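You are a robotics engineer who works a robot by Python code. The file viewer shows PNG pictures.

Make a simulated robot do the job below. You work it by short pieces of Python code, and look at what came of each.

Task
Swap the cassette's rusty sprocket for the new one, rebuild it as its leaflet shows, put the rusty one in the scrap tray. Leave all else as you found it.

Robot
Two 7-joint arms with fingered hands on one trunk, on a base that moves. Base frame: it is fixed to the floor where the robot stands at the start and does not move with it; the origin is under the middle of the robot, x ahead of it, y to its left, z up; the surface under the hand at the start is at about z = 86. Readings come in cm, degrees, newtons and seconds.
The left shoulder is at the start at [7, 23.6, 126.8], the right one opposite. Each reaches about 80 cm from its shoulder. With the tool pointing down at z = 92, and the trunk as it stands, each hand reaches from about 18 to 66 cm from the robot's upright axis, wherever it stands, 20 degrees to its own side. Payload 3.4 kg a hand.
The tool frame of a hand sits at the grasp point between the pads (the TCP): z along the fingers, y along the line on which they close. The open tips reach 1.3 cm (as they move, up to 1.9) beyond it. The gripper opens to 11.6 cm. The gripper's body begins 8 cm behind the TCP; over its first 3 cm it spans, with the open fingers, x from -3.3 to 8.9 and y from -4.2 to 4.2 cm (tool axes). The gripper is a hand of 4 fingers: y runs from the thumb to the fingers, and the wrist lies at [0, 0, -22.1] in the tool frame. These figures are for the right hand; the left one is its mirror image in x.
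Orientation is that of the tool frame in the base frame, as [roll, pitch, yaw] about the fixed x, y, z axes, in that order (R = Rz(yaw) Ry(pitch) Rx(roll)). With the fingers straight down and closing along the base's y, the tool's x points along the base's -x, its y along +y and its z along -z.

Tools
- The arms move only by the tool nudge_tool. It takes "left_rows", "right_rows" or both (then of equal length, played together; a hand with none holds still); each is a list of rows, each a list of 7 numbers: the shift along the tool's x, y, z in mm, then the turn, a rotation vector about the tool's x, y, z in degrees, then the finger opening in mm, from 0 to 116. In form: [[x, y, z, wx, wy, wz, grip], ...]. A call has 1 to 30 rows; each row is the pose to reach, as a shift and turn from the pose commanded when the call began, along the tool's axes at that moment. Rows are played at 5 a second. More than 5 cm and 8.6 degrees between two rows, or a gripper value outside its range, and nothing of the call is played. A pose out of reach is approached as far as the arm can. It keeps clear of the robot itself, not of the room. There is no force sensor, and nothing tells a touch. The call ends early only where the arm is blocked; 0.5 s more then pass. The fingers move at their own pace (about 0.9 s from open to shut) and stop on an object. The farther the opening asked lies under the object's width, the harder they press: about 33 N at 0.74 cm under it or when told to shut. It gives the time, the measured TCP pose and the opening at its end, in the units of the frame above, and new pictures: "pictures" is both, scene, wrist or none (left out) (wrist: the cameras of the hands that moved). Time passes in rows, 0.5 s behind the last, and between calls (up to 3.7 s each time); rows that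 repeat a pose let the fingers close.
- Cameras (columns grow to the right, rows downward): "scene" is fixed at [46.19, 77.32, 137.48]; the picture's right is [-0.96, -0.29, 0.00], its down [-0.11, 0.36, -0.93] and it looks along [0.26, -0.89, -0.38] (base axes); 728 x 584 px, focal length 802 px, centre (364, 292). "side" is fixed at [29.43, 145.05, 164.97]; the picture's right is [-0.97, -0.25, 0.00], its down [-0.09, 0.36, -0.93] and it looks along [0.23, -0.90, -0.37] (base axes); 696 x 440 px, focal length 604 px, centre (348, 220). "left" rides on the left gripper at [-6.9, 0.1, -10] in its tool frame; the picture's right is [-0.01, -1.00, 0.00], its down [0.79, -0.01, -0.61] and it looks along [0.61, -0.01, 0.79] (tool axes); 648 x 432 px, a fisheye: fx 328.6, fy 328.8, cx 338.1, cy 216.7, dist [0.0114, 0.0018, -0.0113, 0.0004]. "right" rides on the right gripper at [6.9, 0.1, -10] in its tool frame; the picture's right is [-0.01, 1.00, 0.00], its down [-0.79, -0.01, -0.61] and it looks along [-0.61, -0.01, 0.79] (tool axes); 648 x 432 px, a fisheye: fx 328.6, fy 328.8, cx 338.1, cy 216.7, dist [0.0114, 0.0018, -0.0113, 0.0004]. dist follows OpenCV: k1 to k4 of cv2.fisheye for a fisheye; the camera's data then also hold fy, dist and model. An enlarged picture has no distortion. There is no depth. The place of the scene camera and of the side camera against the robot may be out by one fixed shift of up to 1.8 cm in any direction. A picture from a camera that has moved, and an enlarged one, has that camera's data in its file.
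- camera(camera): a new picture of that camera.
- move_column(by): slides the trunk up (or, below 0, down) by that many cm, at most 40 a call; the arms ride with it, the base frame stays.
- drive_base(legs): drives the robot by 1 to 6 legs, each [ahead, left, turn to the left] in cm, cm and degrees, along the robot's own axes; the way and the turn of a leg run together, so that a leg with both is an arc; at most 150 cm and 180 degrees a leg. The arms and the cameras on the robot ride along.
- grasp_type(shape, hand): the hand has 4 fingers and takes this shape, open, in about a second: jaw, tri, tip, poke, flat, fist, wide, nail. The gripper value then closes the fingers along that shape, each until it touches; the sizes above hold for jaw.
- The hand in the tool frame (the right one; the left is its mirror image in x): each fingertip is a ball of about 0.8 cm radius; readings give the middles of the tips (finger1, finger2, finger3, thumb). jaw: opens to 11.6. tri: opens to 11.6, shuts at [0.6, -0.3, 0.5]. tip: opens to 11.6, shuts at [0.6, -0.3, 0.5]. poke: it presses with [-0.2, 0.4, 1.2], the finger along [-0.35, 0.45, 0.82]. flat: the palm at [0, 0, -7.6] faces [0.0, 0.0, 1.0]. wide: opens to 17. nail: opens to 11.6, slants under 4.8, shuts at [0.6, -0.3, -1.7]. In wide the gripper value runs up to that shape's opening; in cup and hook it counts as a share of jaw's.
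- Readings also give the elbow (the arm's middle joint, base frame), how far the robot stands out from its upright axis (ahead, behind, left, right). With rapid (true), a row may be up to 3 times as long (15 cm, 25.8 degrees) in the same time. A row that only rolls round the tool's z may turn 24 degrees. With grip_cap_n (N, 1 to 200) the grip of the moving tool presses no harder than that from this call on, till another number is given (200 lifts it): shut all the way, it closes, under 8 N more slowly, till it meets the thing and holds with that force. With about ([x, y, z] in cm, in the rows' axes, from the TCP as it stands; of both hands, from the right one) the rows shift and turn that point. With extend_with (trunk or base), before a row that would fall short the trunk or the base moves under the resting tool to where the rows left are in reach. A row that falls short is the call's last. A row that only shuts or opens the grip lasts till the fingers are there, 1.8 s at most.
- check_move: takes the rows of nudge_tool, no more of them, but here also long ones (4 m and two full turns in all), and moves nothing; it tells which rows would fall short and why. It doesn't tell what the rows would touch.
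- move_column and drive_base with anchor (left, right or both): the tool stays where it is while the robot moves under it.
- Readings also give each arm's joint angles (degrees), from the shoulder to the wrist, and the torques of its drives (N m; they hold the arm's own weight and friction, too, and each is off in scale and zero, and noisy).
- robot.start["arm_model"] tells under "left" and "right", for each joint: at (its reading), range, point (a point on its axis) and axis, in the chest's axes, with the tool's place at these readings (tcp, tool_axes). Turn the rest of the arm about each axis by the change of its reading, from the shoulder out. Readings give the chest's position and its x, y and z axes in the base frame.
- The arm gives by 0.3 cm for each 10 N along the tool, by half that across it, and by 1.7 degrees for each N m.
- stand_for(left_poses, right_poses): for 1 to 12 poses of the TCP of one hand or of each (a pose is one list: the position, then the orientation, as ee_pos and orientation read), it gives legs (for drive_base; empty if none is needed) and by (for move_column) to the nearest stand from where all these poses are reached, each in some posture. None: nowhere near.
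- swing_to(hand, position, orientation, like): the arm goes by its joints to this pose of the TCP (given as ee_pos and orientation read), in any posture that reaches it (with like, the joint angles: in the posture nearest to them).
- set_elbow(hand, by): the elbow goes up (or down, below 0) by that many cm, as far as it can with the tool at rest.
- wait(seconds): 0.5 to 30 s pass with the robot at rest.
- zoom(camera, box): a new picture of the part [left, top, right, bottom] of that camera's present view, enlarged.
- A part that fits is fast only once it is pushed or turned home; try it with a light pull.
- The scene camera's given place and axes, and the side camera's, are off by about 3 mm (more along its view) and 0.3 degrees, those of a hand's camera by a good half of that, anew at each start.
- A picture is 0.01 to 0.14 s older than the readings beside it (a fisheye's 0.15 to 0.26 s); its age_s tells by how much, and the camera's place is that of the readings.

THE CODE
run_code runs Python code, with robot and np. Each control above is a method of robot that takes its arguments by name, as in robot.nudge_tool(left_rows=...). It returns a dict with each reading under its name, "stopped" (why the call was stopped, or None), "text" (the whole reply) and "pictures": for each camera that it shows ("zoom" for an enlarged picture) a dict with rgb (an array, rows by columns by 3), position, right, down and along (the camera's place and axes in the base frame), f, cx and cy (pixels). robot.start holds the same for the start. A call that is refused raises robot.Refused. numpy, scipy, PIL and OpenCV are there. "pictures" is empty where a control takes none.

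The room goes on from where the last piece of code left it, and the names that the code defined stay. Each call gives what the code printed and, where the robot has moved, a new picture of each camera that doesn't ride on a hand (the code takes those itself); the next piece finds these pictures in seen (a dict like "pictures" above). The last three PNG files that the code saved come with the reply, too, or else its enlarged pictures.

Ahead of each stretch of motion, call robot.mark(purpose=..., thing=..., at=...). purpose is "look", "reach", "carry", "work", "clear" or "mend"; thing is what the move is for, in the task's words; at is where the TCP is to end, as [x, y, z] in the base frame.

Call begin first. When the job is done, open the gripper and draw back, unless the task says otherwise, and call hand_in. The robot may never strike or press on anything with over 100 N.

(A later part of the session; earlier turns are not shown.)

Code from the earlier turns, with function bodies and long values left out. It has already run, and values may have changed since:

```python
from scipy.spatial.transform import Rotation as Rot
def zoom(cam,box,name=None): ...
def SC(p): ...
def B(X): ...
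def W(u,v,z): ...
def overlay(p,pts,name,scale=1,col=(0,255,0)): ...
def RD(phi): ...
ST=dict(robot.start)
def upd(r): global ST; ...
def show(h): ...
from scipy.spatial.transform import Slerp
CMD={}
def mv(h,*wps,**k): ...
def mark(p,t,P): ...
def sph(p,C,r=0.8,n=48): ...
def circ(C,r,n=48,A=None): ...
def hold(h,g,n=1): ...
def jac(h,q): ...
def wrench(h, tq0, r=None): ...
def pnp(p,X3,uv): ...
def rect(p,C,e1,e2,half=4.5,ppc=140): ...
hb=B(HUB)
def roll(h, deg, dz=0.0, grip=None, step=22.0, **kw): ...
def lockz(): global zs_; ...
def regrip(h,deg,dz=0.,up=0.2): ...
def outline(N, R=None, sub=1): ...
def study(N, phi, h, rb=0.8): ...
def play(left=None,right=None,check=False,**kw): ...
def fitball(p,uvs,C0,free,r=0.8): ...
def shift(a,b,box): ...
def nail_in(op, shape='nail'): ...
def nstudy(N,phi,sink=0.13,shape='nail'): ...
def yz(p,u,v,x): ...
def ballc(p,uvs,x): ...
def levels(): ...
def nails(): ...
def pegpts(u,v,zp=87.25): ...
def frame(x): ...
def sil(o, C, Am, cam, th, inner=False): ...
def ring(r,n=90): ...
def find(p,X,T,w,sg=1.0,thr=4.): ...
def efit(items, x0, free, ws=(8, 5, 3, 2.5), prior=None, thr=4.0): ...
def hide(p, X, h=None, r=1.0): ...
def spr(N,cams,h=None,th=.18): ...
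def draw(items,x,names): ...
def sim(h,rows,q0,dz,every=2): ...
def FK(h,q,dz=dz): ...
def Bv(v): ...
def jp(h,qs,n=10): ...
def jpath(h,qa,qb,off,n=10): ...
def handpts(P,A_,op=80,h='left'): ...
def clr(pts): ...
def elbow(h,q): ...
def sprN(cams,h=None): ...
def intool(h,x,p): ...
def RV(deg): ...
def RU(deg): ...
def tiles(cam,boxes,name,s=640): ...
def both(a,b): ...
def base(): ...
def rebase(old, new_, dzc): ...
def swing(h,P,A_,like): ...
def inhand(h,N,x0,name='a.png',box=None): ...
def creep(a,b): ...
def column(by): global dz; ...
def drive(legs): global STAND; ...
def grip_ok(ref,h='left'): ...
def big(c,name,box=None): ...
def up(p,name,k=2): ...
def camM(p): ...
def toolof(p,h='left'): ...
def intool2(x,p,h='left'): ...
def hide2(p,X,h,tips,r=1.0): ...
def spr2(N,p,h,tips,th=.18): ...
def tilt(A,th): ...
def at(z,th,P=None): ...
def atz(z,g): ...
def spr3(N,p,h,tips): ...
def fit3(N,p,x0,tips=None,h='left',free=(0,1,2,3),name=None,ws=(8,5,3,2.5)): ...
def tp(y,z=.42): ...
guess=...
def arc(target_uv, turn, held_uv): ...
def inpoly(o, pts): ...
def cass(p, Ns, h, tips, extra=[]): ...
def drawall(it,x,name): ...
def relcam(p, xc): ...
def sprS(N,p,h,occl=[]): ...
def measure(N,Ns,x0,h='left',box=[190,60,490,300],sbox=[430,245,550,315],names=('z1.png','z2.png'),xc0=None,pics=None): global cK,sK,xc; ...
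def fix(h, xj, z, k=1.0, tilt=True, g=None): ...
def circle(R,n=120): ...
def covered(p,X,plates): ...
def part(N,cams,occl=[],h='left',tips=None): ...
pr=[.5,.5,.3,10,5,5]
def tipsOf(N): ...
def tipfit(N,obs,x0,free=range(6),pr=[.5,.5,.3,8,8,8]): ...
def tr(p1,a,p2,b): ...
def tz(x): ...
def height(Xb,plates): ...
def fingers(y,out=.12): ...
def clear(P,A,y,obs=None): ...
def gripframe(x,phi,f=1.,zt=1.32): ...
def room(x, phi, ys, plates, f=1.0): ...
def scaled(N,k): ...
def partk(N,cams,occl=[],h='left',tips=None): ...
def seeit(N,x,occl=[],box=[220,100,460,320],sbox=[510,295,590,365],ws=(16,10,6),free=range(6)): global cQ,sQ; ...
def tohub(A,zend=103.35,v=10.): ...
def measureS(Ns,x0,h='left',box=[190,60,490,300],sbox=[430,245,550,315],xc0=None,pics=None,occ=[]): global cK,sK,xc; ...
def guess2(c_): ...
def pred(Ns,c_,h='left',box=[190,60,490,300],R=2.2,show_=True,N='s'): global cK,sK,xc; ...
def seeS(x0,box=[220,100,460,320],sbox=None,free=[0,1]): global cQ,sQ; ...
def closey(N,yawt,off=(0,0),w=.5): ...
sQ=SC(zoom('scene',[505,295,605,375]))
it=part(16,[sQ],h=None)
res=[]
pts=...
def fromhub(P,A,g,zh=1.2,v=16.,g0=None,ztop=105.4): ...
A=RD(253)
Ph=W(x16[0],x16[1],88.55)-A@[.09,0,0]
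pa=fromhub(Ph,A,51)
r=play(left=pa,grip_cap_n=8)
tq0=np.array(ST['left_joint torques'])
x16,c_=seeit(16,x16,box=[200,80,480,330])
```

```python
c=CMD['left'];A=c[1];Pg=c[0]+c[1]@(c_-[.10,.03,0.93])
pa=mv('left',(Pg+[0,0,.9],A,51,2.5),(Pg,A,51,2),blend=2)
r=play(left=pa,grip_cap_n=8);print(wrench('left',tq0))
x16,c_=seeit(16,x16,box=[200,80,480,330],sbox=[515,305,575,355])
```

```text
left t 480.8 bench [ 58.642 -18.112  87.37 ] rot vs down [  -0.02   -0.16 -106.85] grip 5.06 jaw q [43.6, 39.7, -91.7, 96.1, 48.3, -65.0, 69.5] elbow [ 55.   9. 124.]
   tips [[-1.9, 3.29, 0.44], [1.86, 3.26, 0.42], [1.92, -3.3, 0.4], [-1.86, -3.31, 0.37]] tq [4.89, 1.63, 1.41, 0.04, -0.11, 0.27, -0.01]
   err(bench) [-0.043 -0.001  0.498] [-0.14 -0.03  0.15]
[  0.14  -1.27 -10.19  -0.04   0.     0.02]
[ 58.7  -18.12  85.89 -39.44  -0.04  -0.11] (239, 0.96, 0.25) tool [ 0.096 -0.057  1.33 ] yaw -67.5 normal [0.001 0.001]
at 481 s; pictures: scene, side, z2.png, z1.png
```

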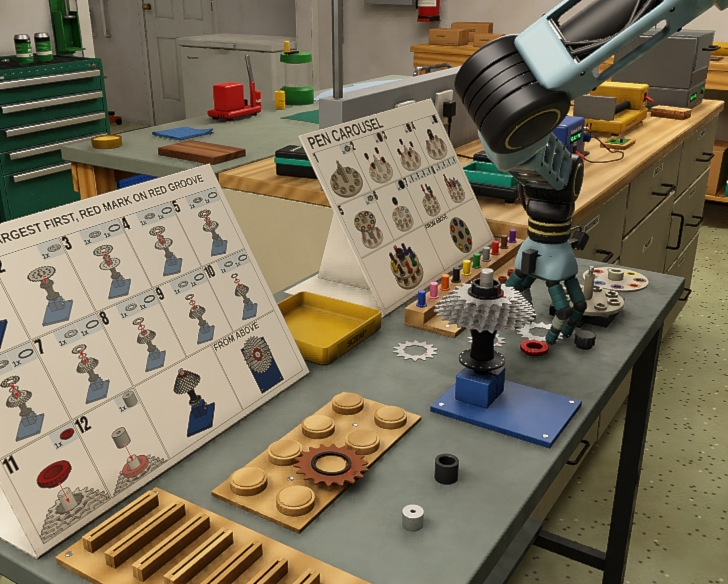

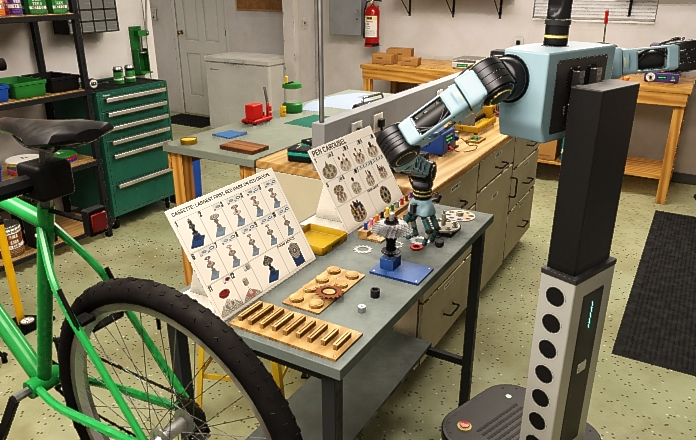

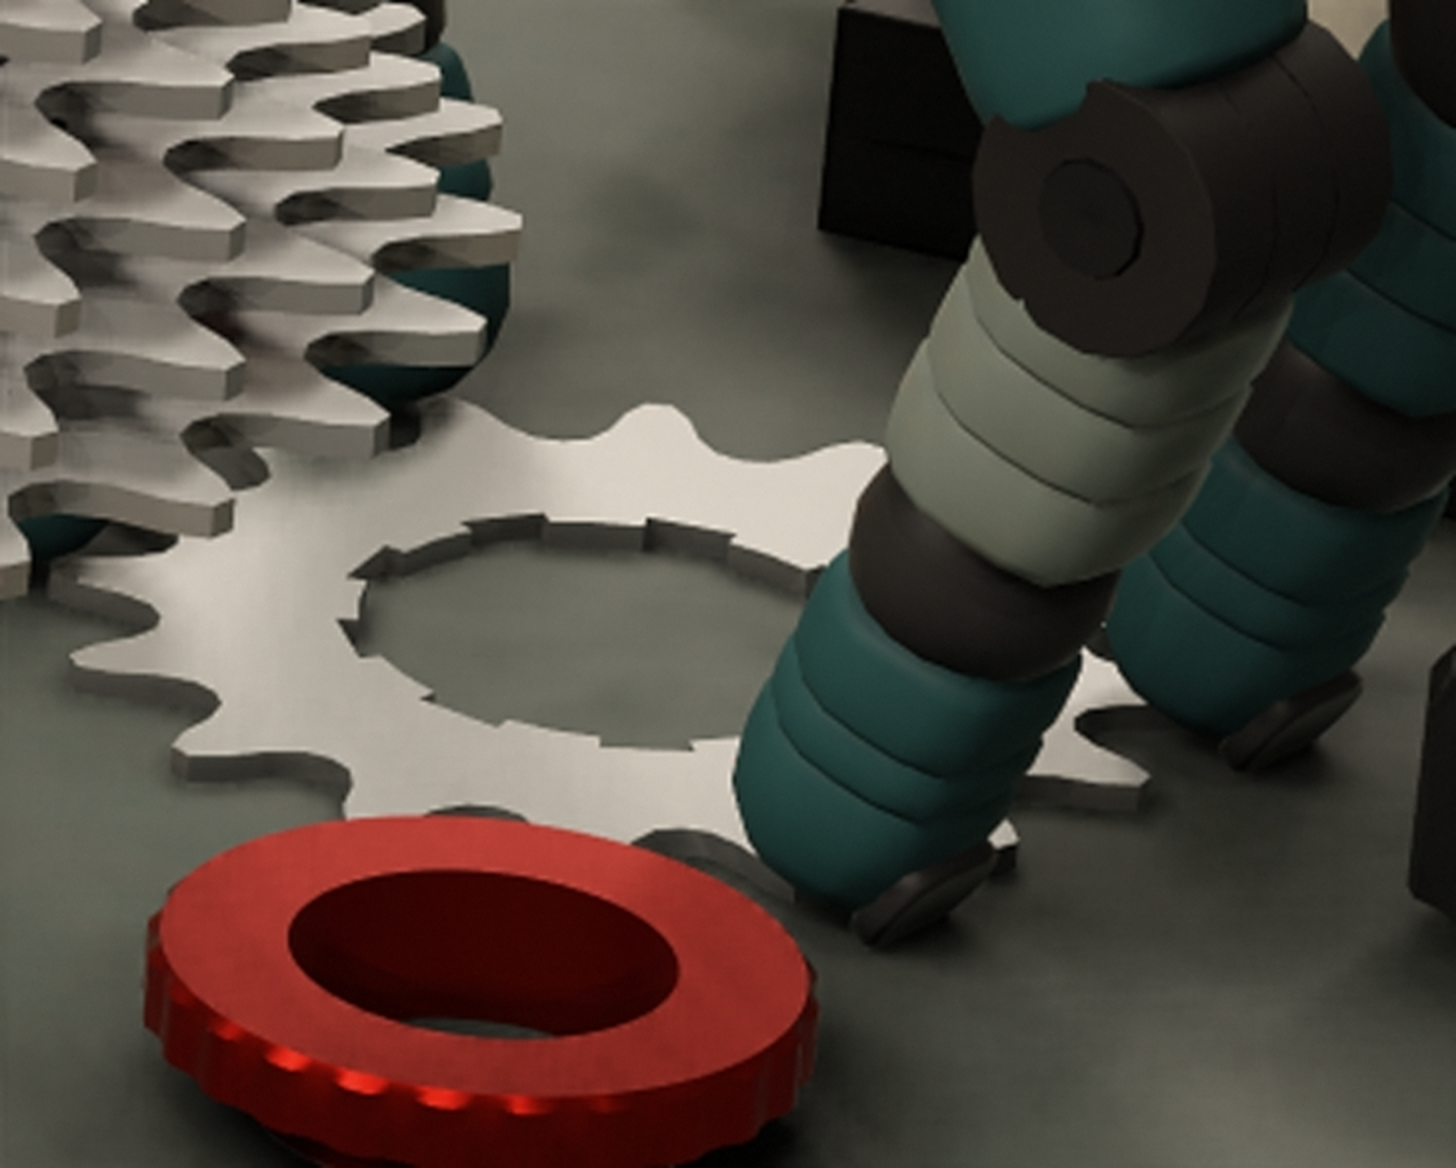

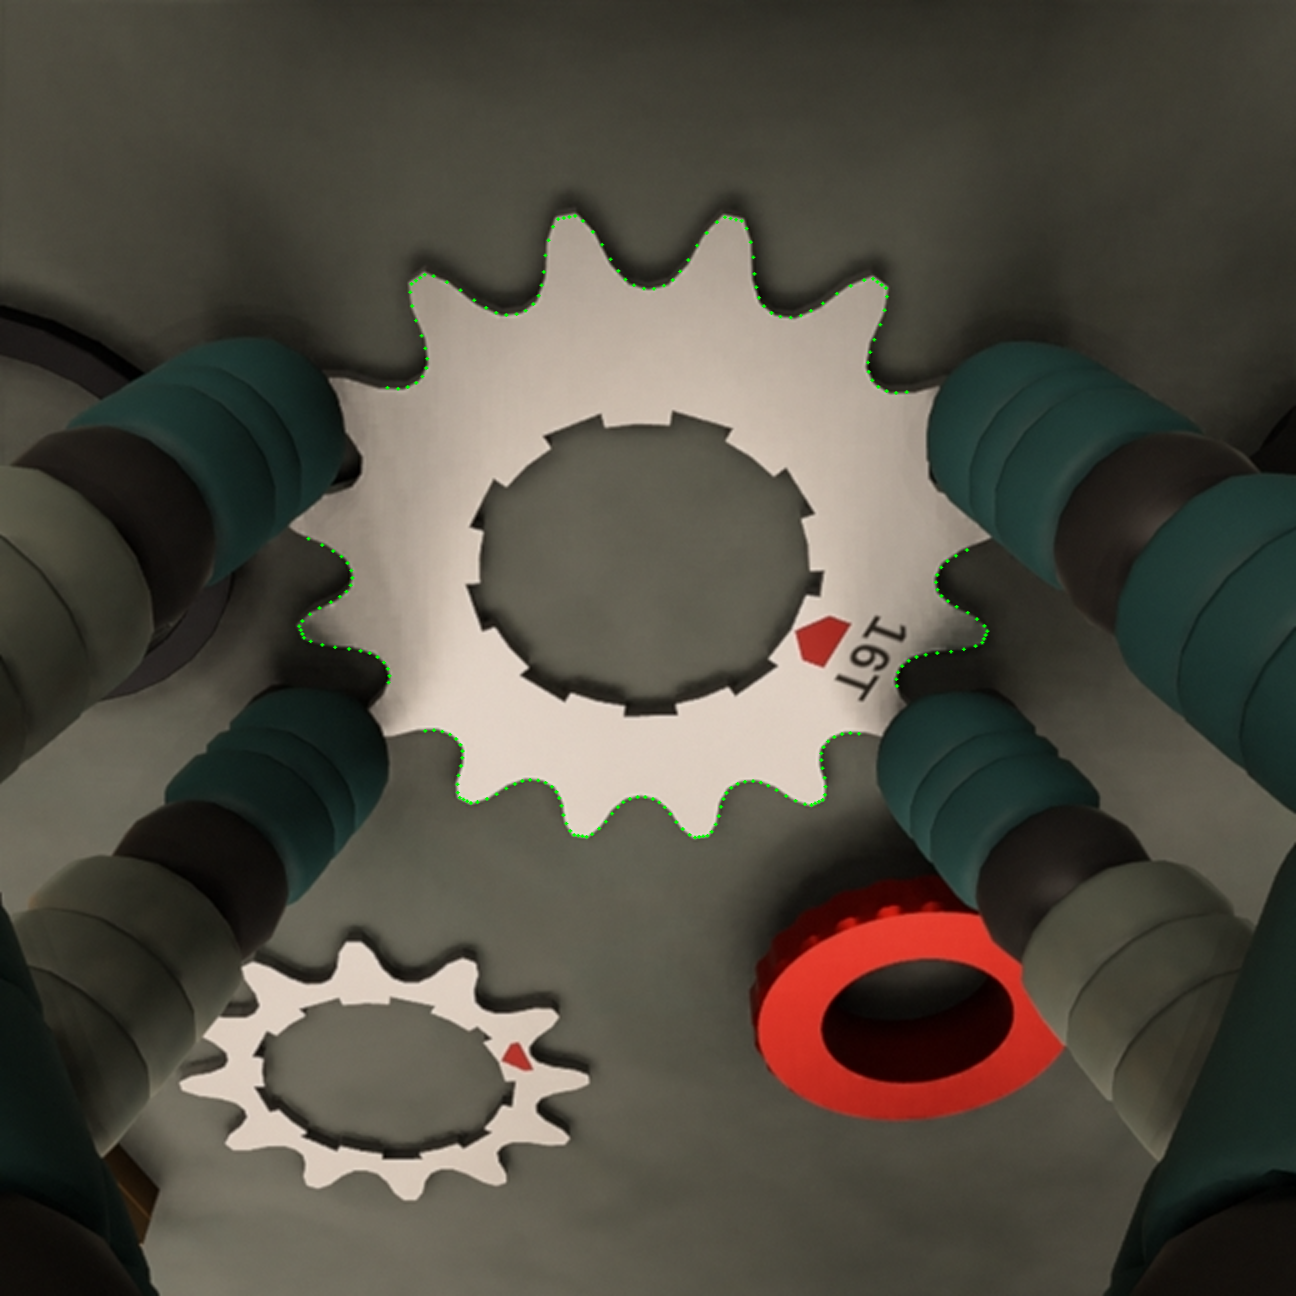

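```python
c=CMD['left'];P=c[0].copy();A=c[1]
r=play(left=[[P,A,g] for g in (47,43,39,0,0)],grip_cap_n=8);print(wrench('left',tq0))
x16,c_=seeit(16,x16,box=[200,80,480,330],sbox=[515,305,575,355])
import shutil;shutil.copy('z2.png','z3.png')
mark('carry','16T sprocket',W(hb[0],hb[1],102.1))
def ease(P1,A1,T,g=0,start=None):
    c=CMD['left'] if start is None else start;n=int(round(T/.2));f=np.arange(1,n+1)/n;f=f-np.sin(2*np.pi*f)/(2*np.pi)*.8
    R=Slerp([0,1],Rot.from_matrix([c[1],A1]));return [[c[0]+(P1-c[0])*x,R(min(x,1)).as_matrix(),g] for x in f]
if min(abs(t[1]) for t in ST['left_fingertips'])>2.75:
    r=play(left=ease(P+[0,0,2.4],A,2.0),grip_cap_n=8)
x16,c_=seeit(16,guess([.09,-.01,1.35],-67),box=[200,80,480,330],sbox=[515,295,575,345])
```

```text
left t 482.2 bench [ 58.666 -18.272  87.44 ] rot vs down [  -0.12   -0.23 -106.85] grip 4.41 jaw q [43.6, 39.8, -91.8, 96.3, 48.1, -65.0, 69.7] elbow [ 55.   9. 124.]
   tips [[-1.9, 2.92, 0.4], [1.85, 3.0, 0.36], [1.91, -2.93, 0.39], [-1.88, -3.01, 0.44]] tq [4.37, 2.12, 1.72, -0.2, 0.01, 0.15, -0.06]
   err(bench) [-0.019 -0.161  0.568] [-0.22  0.02  0.15]
[-0.05 -0.41 -9.97 -0.15  0.11 -0.02]
[ 58.7  -18.06  86.02 -39.26  -0.04  -0.02] (210, 0.97, 0.26) tool [0.128 0.016 1.331] yaw -67.7 normal [0.001 0.002]
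left t 484.8 bench [ 58.584 -18.201  89.22 ] rot vs down [  -0.26   -0.04 -107.05] grip 1.8 jaw q [44.6, 41.7, -90.8, 100.3, 48.9, -67.4, 70.3] elbow [ 55.   9. 124.]
   tips [[-1.91, 1.53, 0.41], [1.83, 1.59, 0.41], [1.94, -1.64, 0.47], [-1.87, -1.78, 0.59]] tq [8.07, 1.79, 4.23, 1.7, -0.08, -0.11, 0.01]
   err(bench) [-0.101 -0.09  -0.052] [-0.11  0.19 -0.05]
[ 58.86 -17.65  86.85 -38.14  -0.44  -1.22] (28, 0.93, 0.26) tool [0.5   0.008 2.328] yaw -68.8 normal [-0.001 -0.022]
at 485 s; pictures: scene, side, z3.png, z2.png, z1.png
```

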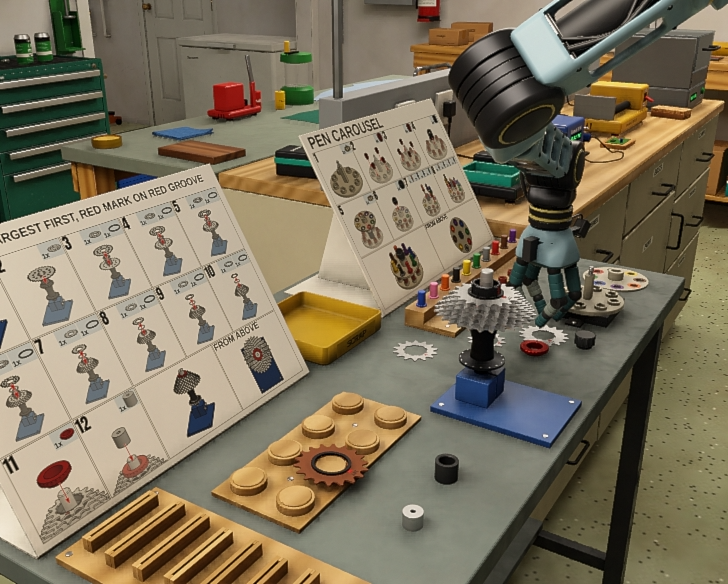

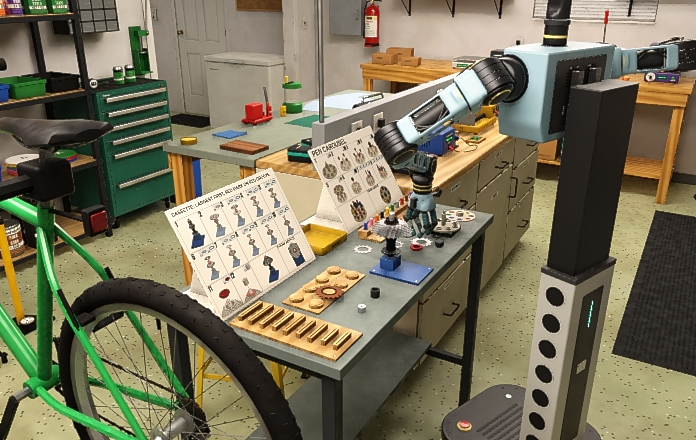

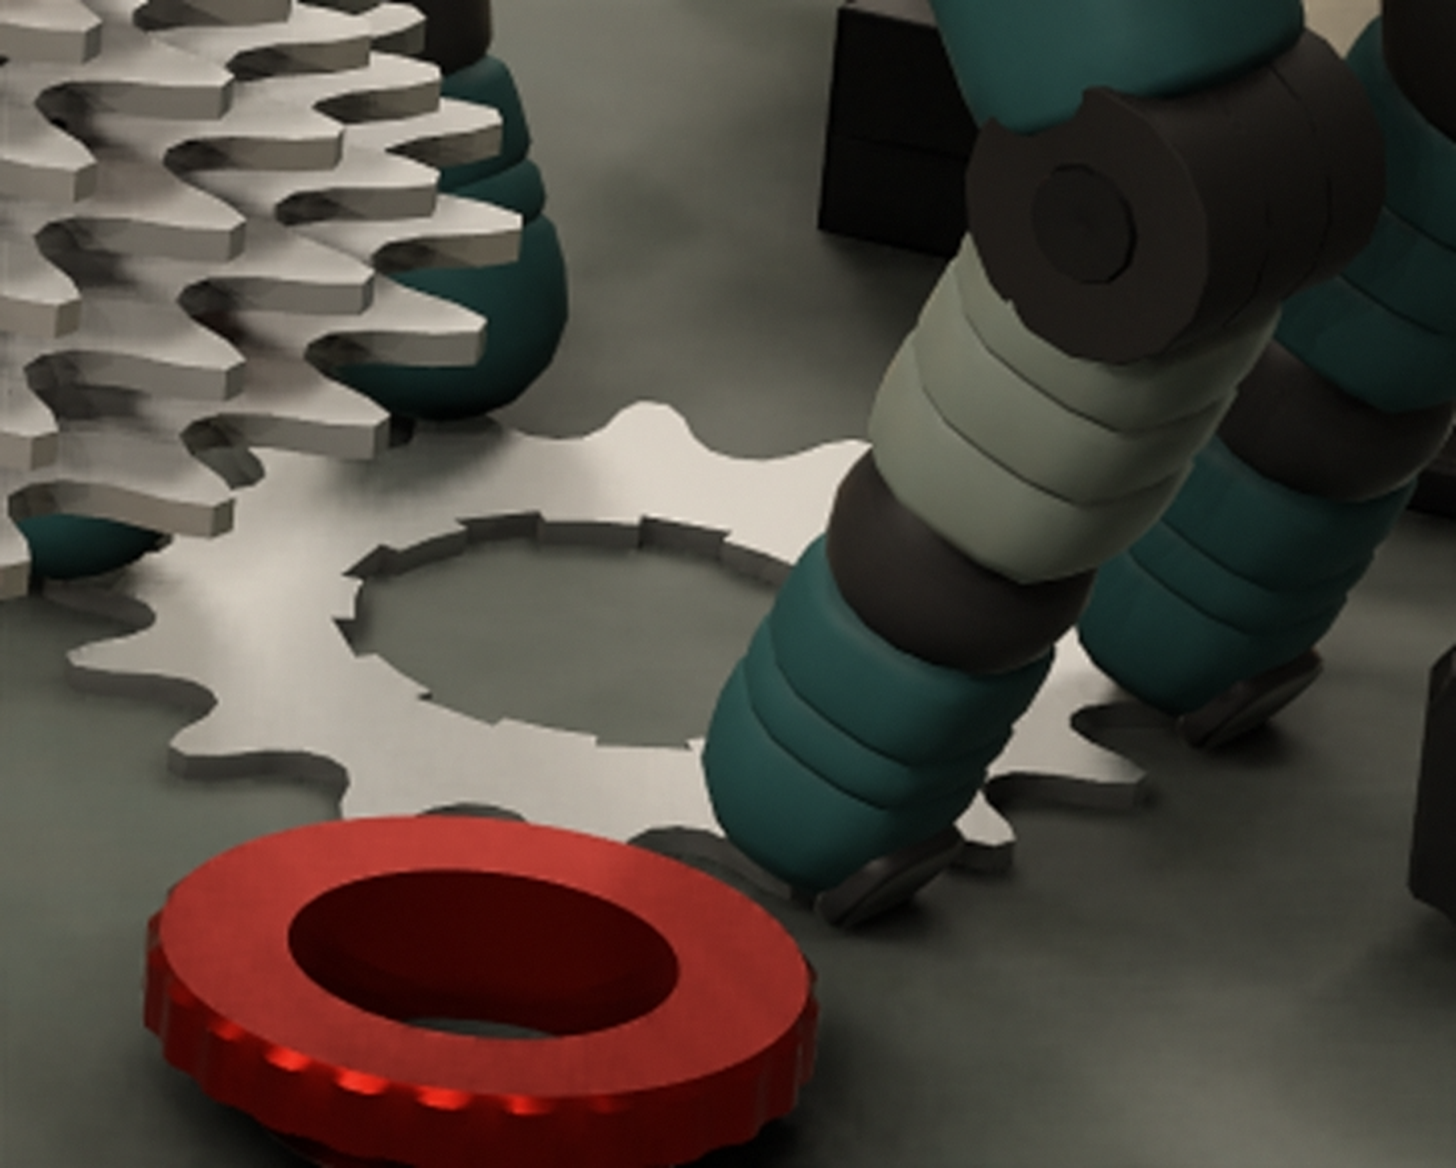

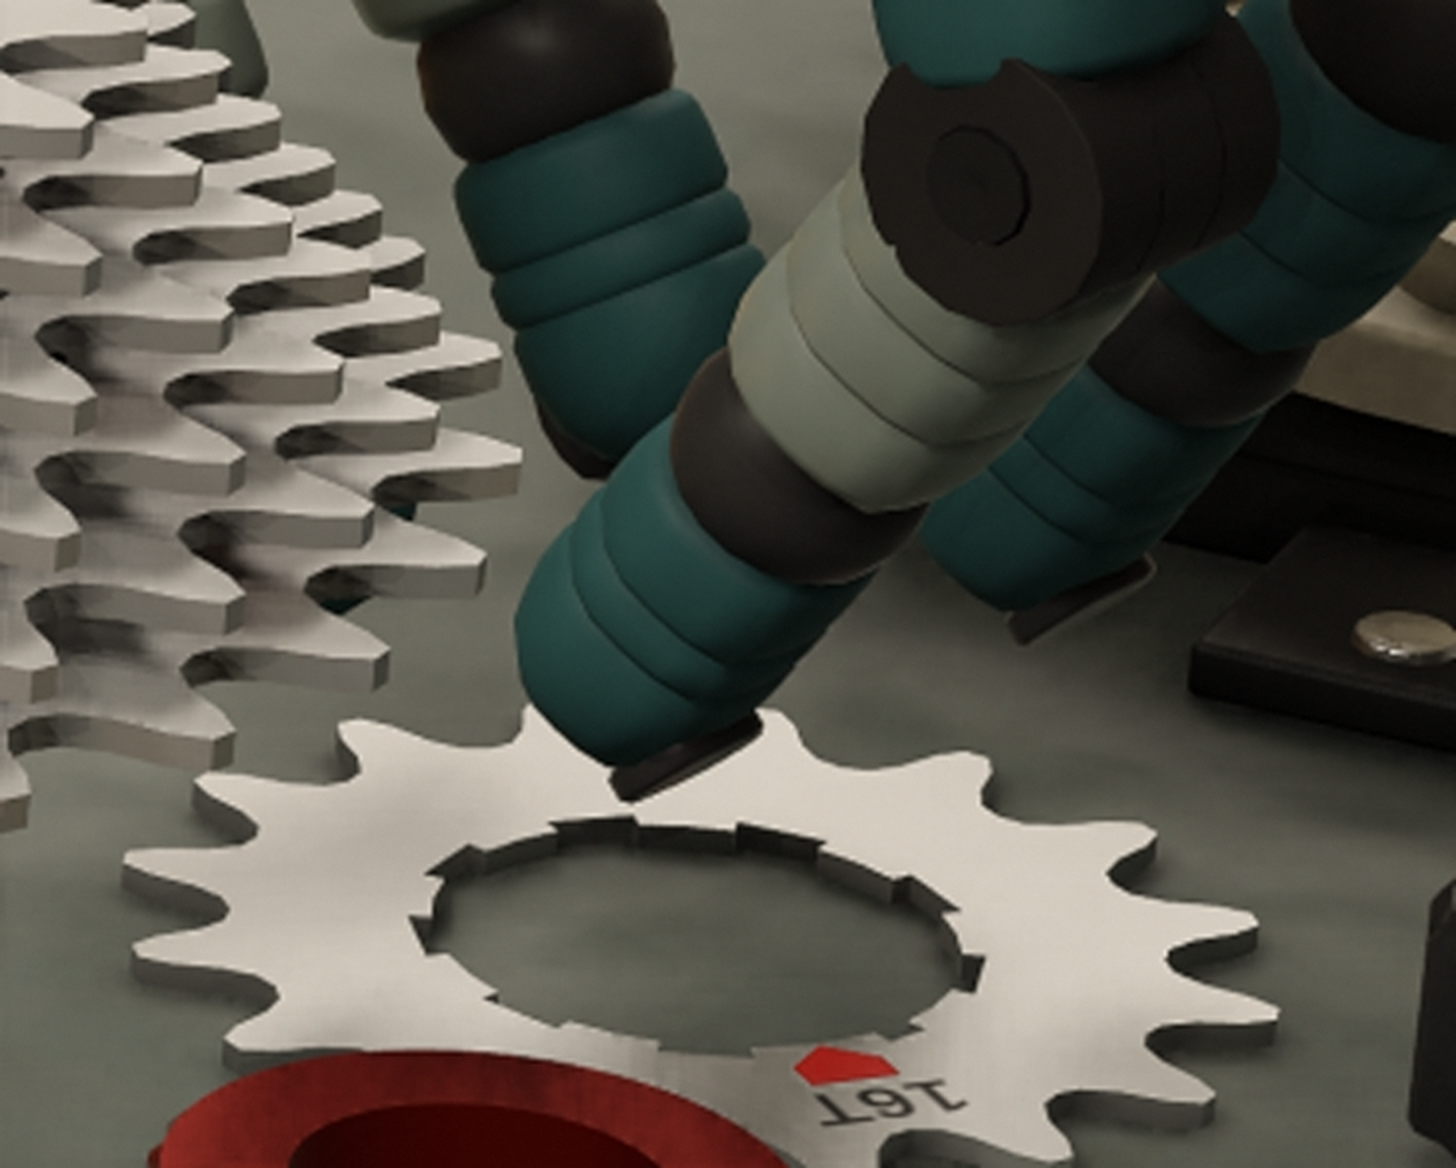

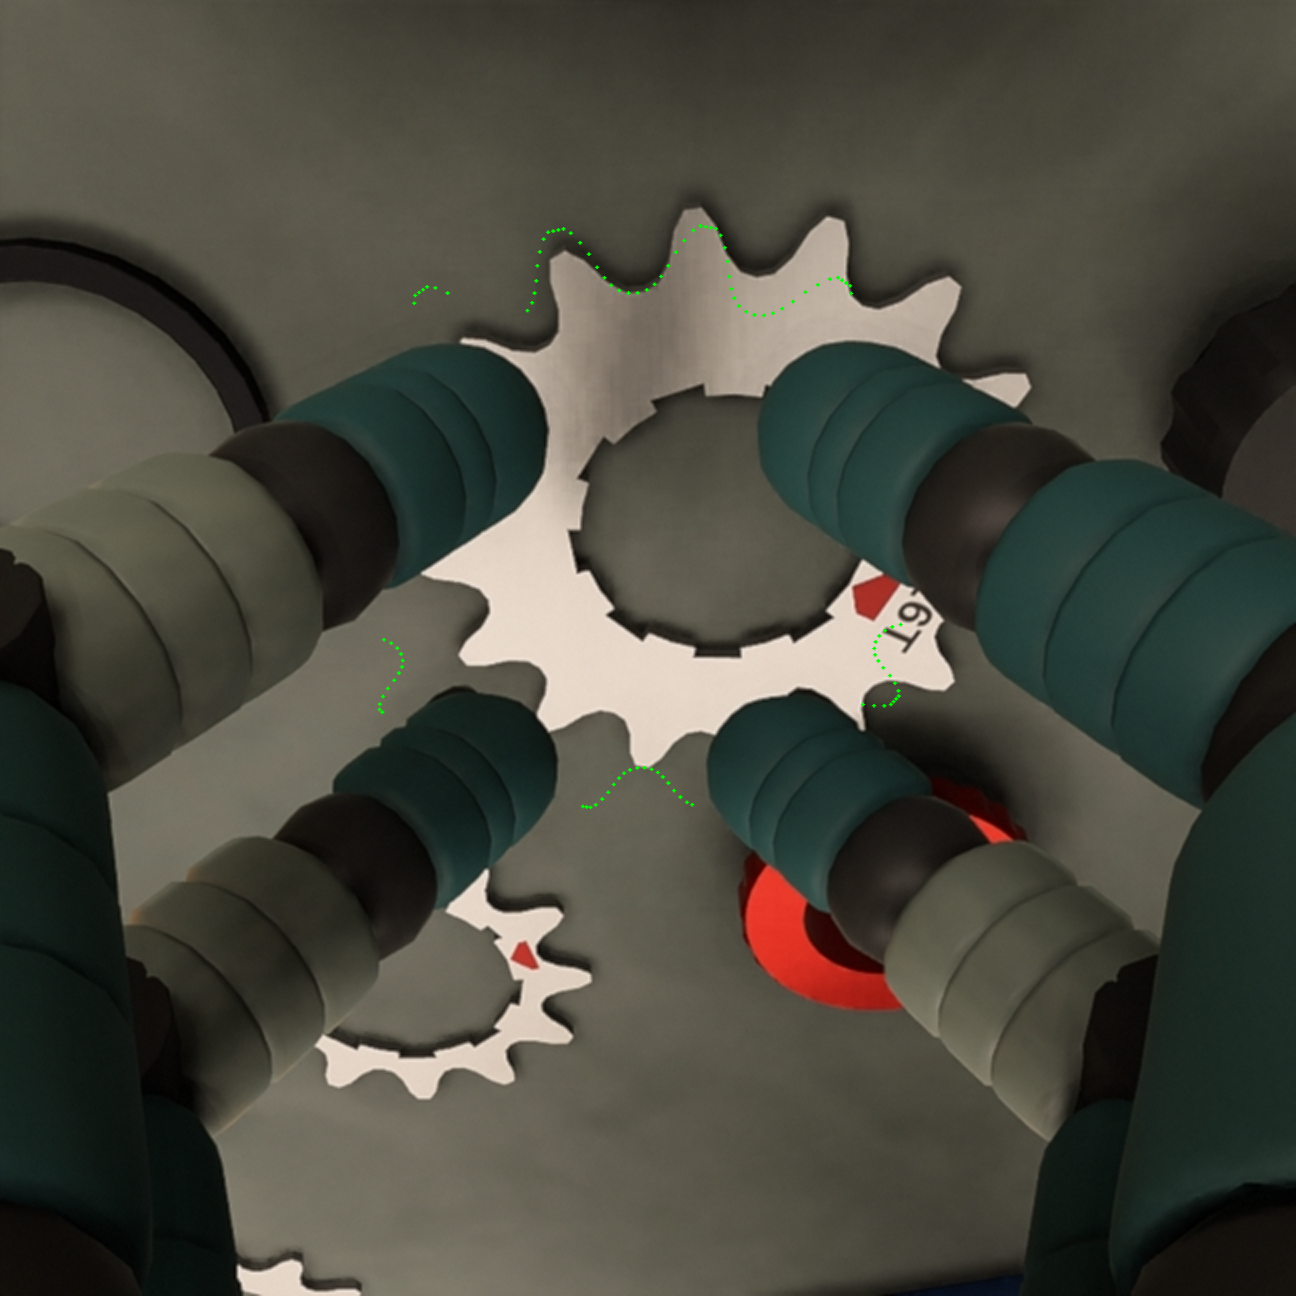

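```python
print(ST['t'])
sQ=SC(zoom('scene',[505,295,605,375]))
it=part(16,[sQ],h='left');res=[]
for v in (-18,-17.2,-16.4):
    for u in (57.2,57.8,58.4):
        for yw in (-45,-38,-31):
            x,q=efit(it,[u,v,85.93,yw,0,0],[0,1,3],ws=(24,16,10,6,4,3),prior=pr);res.append((q[0]*q[1],x,q))
res.sort(key=lambda t:-t[0]);print([(r_[1].round(2),r_[2]) for r_ in res[:2]]);x16=res[0][1];draw(it,x16,['z2.png'])
for phi in np.arange(176,300,7.5):
    P,A=gripframe(x16,phi,0);print(round(phi,1),clear(P,A,3.25))
```

```text
484.8
[(array([ 57.8 , -17.38,  85.93, -42.96,   0.  ,   0.  ]), (330, 0.96, 0.26)), (array([ 57.8 , -17.37,  85.93, -42.96,   0.  ,   0.  ]), (330, 0.96, 0.26))]
176.0 {'lock': -0.45, 'knob': 2.74, 'caro': 1.09, 'post': 5.48, 'cass': 11.59, 'tab': 1.19}
183.5 {'lock': -0.1, 'knob': 2.68, 'caro': 0.9, 'post': 5.26, 'cass': 11.6, 'tab': 1.03}
191.0 {'lock': -0.11, 'knob': 2.19, 'caro': 0.83, 'post': 5.21, 'cass': 11.42, 'tab': 1.05}
198.5 {'lock': -0.45, 'knob': 1.7, 'caro': 0.88, 'post': 5.34, 'cass': 11.35, 'tab': 1.25}
206.0 {'lock': -0.66, 'knob': 1.23, 'caro': 1.04, 'post': 5.63, 'cass': 11.4, 'tab': 1.55}
213.5 {'lock': -0.7, 'knob': 0.75, 'caro': 1.33, 'post': 6.06, 'cass': 11.55, 'tab': 1.85}
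221.0 {'lock': -0.7, 'knob': 0.26, 'caro': 1.71, 'post': 6.6, 'cass': 11.8, 'tab': 2.22}
228.5 {'lock': -0.67, 'knob': -0.16, 'caro': 2.17, 'post': 7.22, 'cass': 12.16, 'tab': 2.65}
236.0 {'lock': -0.39, 'knob': -0.43, 'caro': 2.71, 'post': 7.91, 'cass': 12.6, 'tab': 3.12}
243.5 {'lock': 0.01, 'knob': -0.51, 'caro': 3.28, 'post': 8.63, 'cass': 13.12, 'tab': 3.6}
251.0 {'lock': 0.46, 'knob': -0.41, 'caro': 3.83, 'post': 9.23, 'cass': 13.7, 'tab': 3.96}
258.5 {'lock': 0.94, 'knob': -0.12, 'caro': 4.3, 'post': 9.7, 'cass': 14.33, 'tab': 3.48}
266.0 {'lock': 1.43, 'knob': 0.32, 'caro': 4.01, 'post': 9.41, 'cass': 14.99, 'tab': 3.0}
273.5 {'lock': 1.92, 'knob': 0.26, 'caro': 3.5, 'post': 8.89, 'cass': 15.03, 'tab': 2.54}
281.0 {'lock': 1.91, 'knob': -0.17, 'caro': 2.93, 'post': 8.19, 'cass': 14.37, 'tab': 2.12}
288.5 {'lock': 1.42, 'knob': -0.43, 'caro': 2.37, 'post': 7.48, 'cass': 13.74, 'tab': 1.76}
296.0 {'lock': 0.93, 'knob': -0.51, 'caro': 1.88, 'post': 6.83, 'cass': 13.15, 'tab': 1.49}
at 485 s; pictures: z2.png
```

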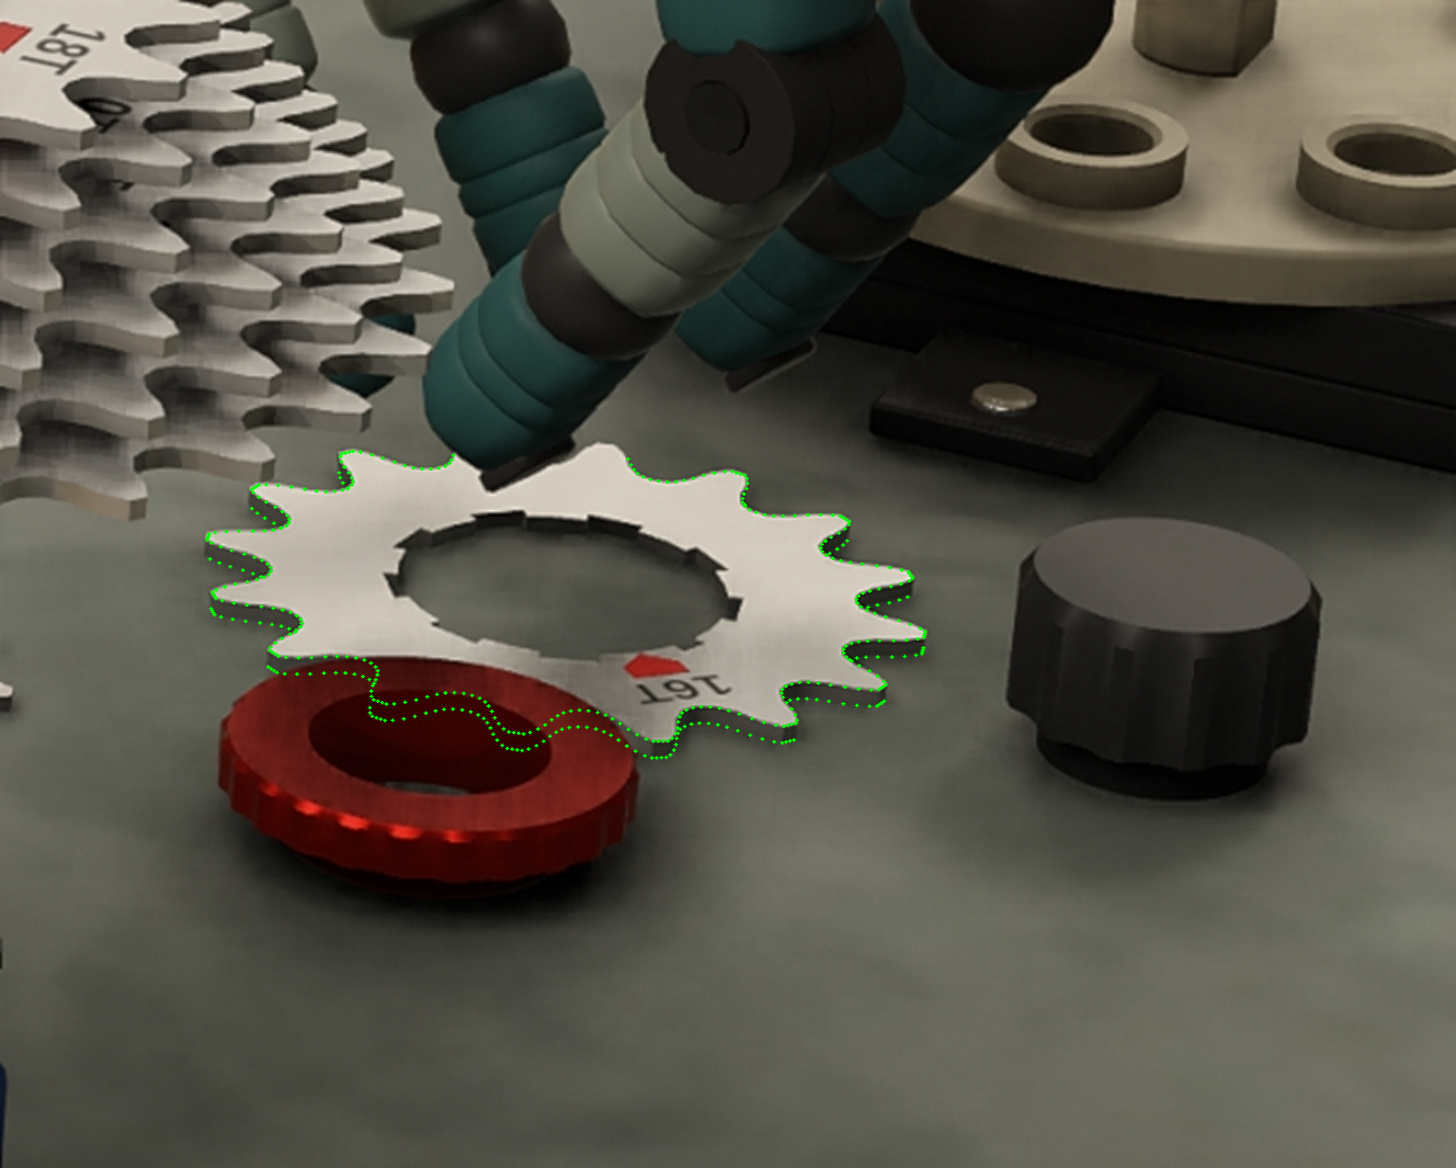

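```python
r=upd(robot.wait(seconds=0.5));show('left')
print(robot.start['text'][-3000:])
```

```text
left t 485.8 bench [ 58.574 -18.204  89.21 ] rot vs down [  -0.26   -0.04 -107.05] grip 0.0 jaw q [44.6, 41.7, -90.8, 100.3, 48.9, -67.4, 70.3] elbow [ 55.   9. 124.]
   tips [[-1.9, 0.68, 0.39], [1.87, 0.56, 0.47], [1.83, -0.64, 0.38], [-1.87, -0.58, 0.34]] tq [7.78, 2.02, 4.53, 1.78, -0.07, -0.16, -0.03]
t: 0.0
left_ee_pos: [48.48, 13.05, 116.58]
left_orientation: [-179.9, 0.0, 180.0]
left_grip_width: 11.61
left_shape: jaw
left_fingertips: [[-1.99, 6.56, 0.47], [1.96, 6.66, 0.5], [1.95, -6.55, 0.47], [-1.85, -6.53, 0.56]]
left_joint angles: [90.2, 33.1, -69.0, 92.6, -88.9, 110.9, -30.3]
left_joint torques: [12.15, 0.82, 5.64, -1.32, -0.07, -0.05, -0.04]
left_elbow: [31.63, 36.35, 127.88]
right_ee_pos: [40.77, -24.43, 119.91]
right_orientation: [179.9, 0.0, 179.9]
right_grip_width: 11.61
right_shape: jaw
right_fingertips: [[1.91, 6.56, 0.42], [-1.86, 6.65, 0.49], [-1.88, -6.62, 0.51], [1.88, -6.63, 0.5]]
right_joint angles: [-15.8, 137.8, 28.9, 113.0, -45.5, 77.7, 127.4]
right_joint torques: [7.96, 3.94, 4.47, -3.44, 0.1, 0.0, 0.01]
right_elbow: [15.25, -40.83, 146.75]
trunk travel left (down, up): [-77.5, 16.5]
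robot x, y, heading: [0.08, 0.01, -0.2]
stands out: [58.0, 26.3, 43.6, 48.7]
chest position: [0.27, -0.04, 126.76]
chest axes: [[1.0, 0.0, -0.0027], [0.0, 1.0, 0.0004], [0.0027, -0.0004, 1.0]]
at 486 s; pictures: scene, side
```

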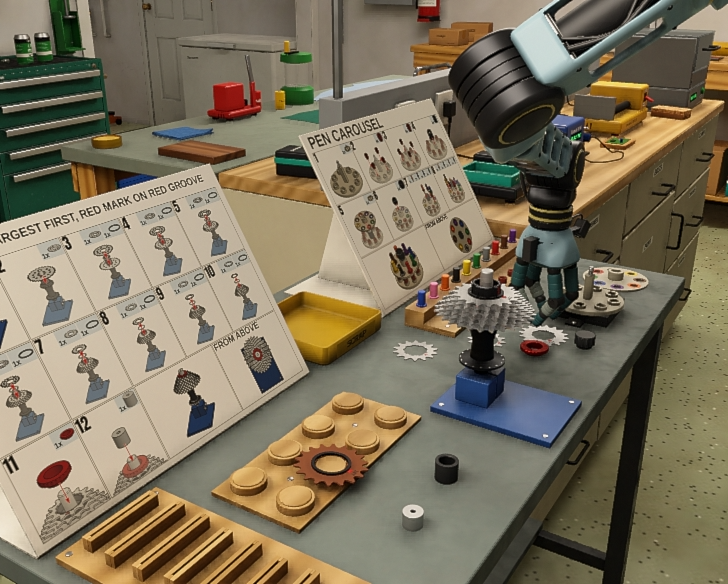

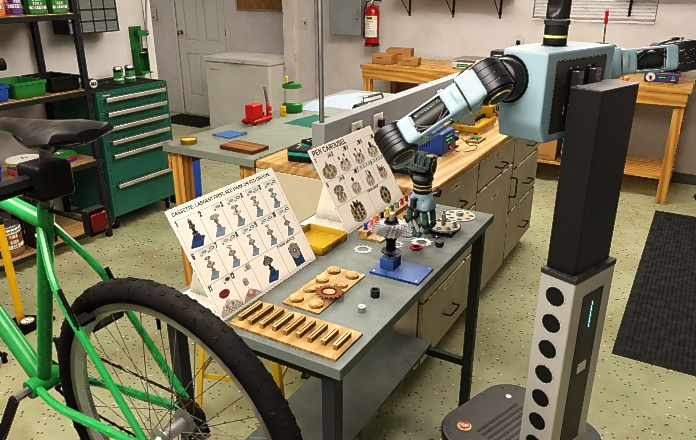

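```python
A=RD(269.5);Ph=W(x16[0],x16[1],88.75)-A@[.09,0,0]
c=CMD['left']
pa=mv('left',((c[0]+Ph)/2+[0,0,.45],RD(263),38,2),(Ph+[0,0,.5],A,50,1.5),(Ph,A,50,2),w=30,blend=2)
print(len(pa),[min(clear(q[0],q[1],q[2]/20+.8).values()) for q in pa])
mark('mend','16T sprocket',Ph)
r=play(left=pa,grip_cap_n=12);tq0=np.array(ST['left_joint torques'])
x16,c_=seeit(16,x16,box=[200,80,480,330])
c=CMD['left'];A=c[1];Pg=c[0]+c[1]@(c_-[.10,.02,1.0])
print(clear(Pg+[0,0,.35],A,3.25))
```

```text
6 [2.17, 2.03, 1.54, 1.16, 0.91, 0.86]
left t 487.6 bench [ 57.707 -17.438  88.56 ] rot vs down [ -0.23   0.24 -90.45] grip 4.89 jaw q [41.9, 42.6, -89.3, 101.4, 47.0, -67.8, 86.8] elbow [ 55.  10. 124.]
   tips [[-1.92, 3.32, 0.51], [1.94, 3.31, 0.5], [1.88, -3.31, 0.45], [-1.91, -3.32, 0.56]] tq [7.63, 1.88, 3.56, 1.97, -0.01, -0.12, -0.05]
   err(bench) [-0.097  0.027 -0.19 ] [0.08 0.29 0.05]
[ 57.89 -17.27  86.01 -42.85  -0.04  -0.08] (281, 1.0, 0.25) tool [0.168 0.088 2.691] yaw -47.6 normal [ 0.003 -0.005]
{'lock': 1.65, 'knob': 0.6, 'caro': 3.76, 'post': 9.16, 'cass': 15.24, 'tab': 2.78}
at 488 s; pictures: scene, side, z2.png, z1.png
```

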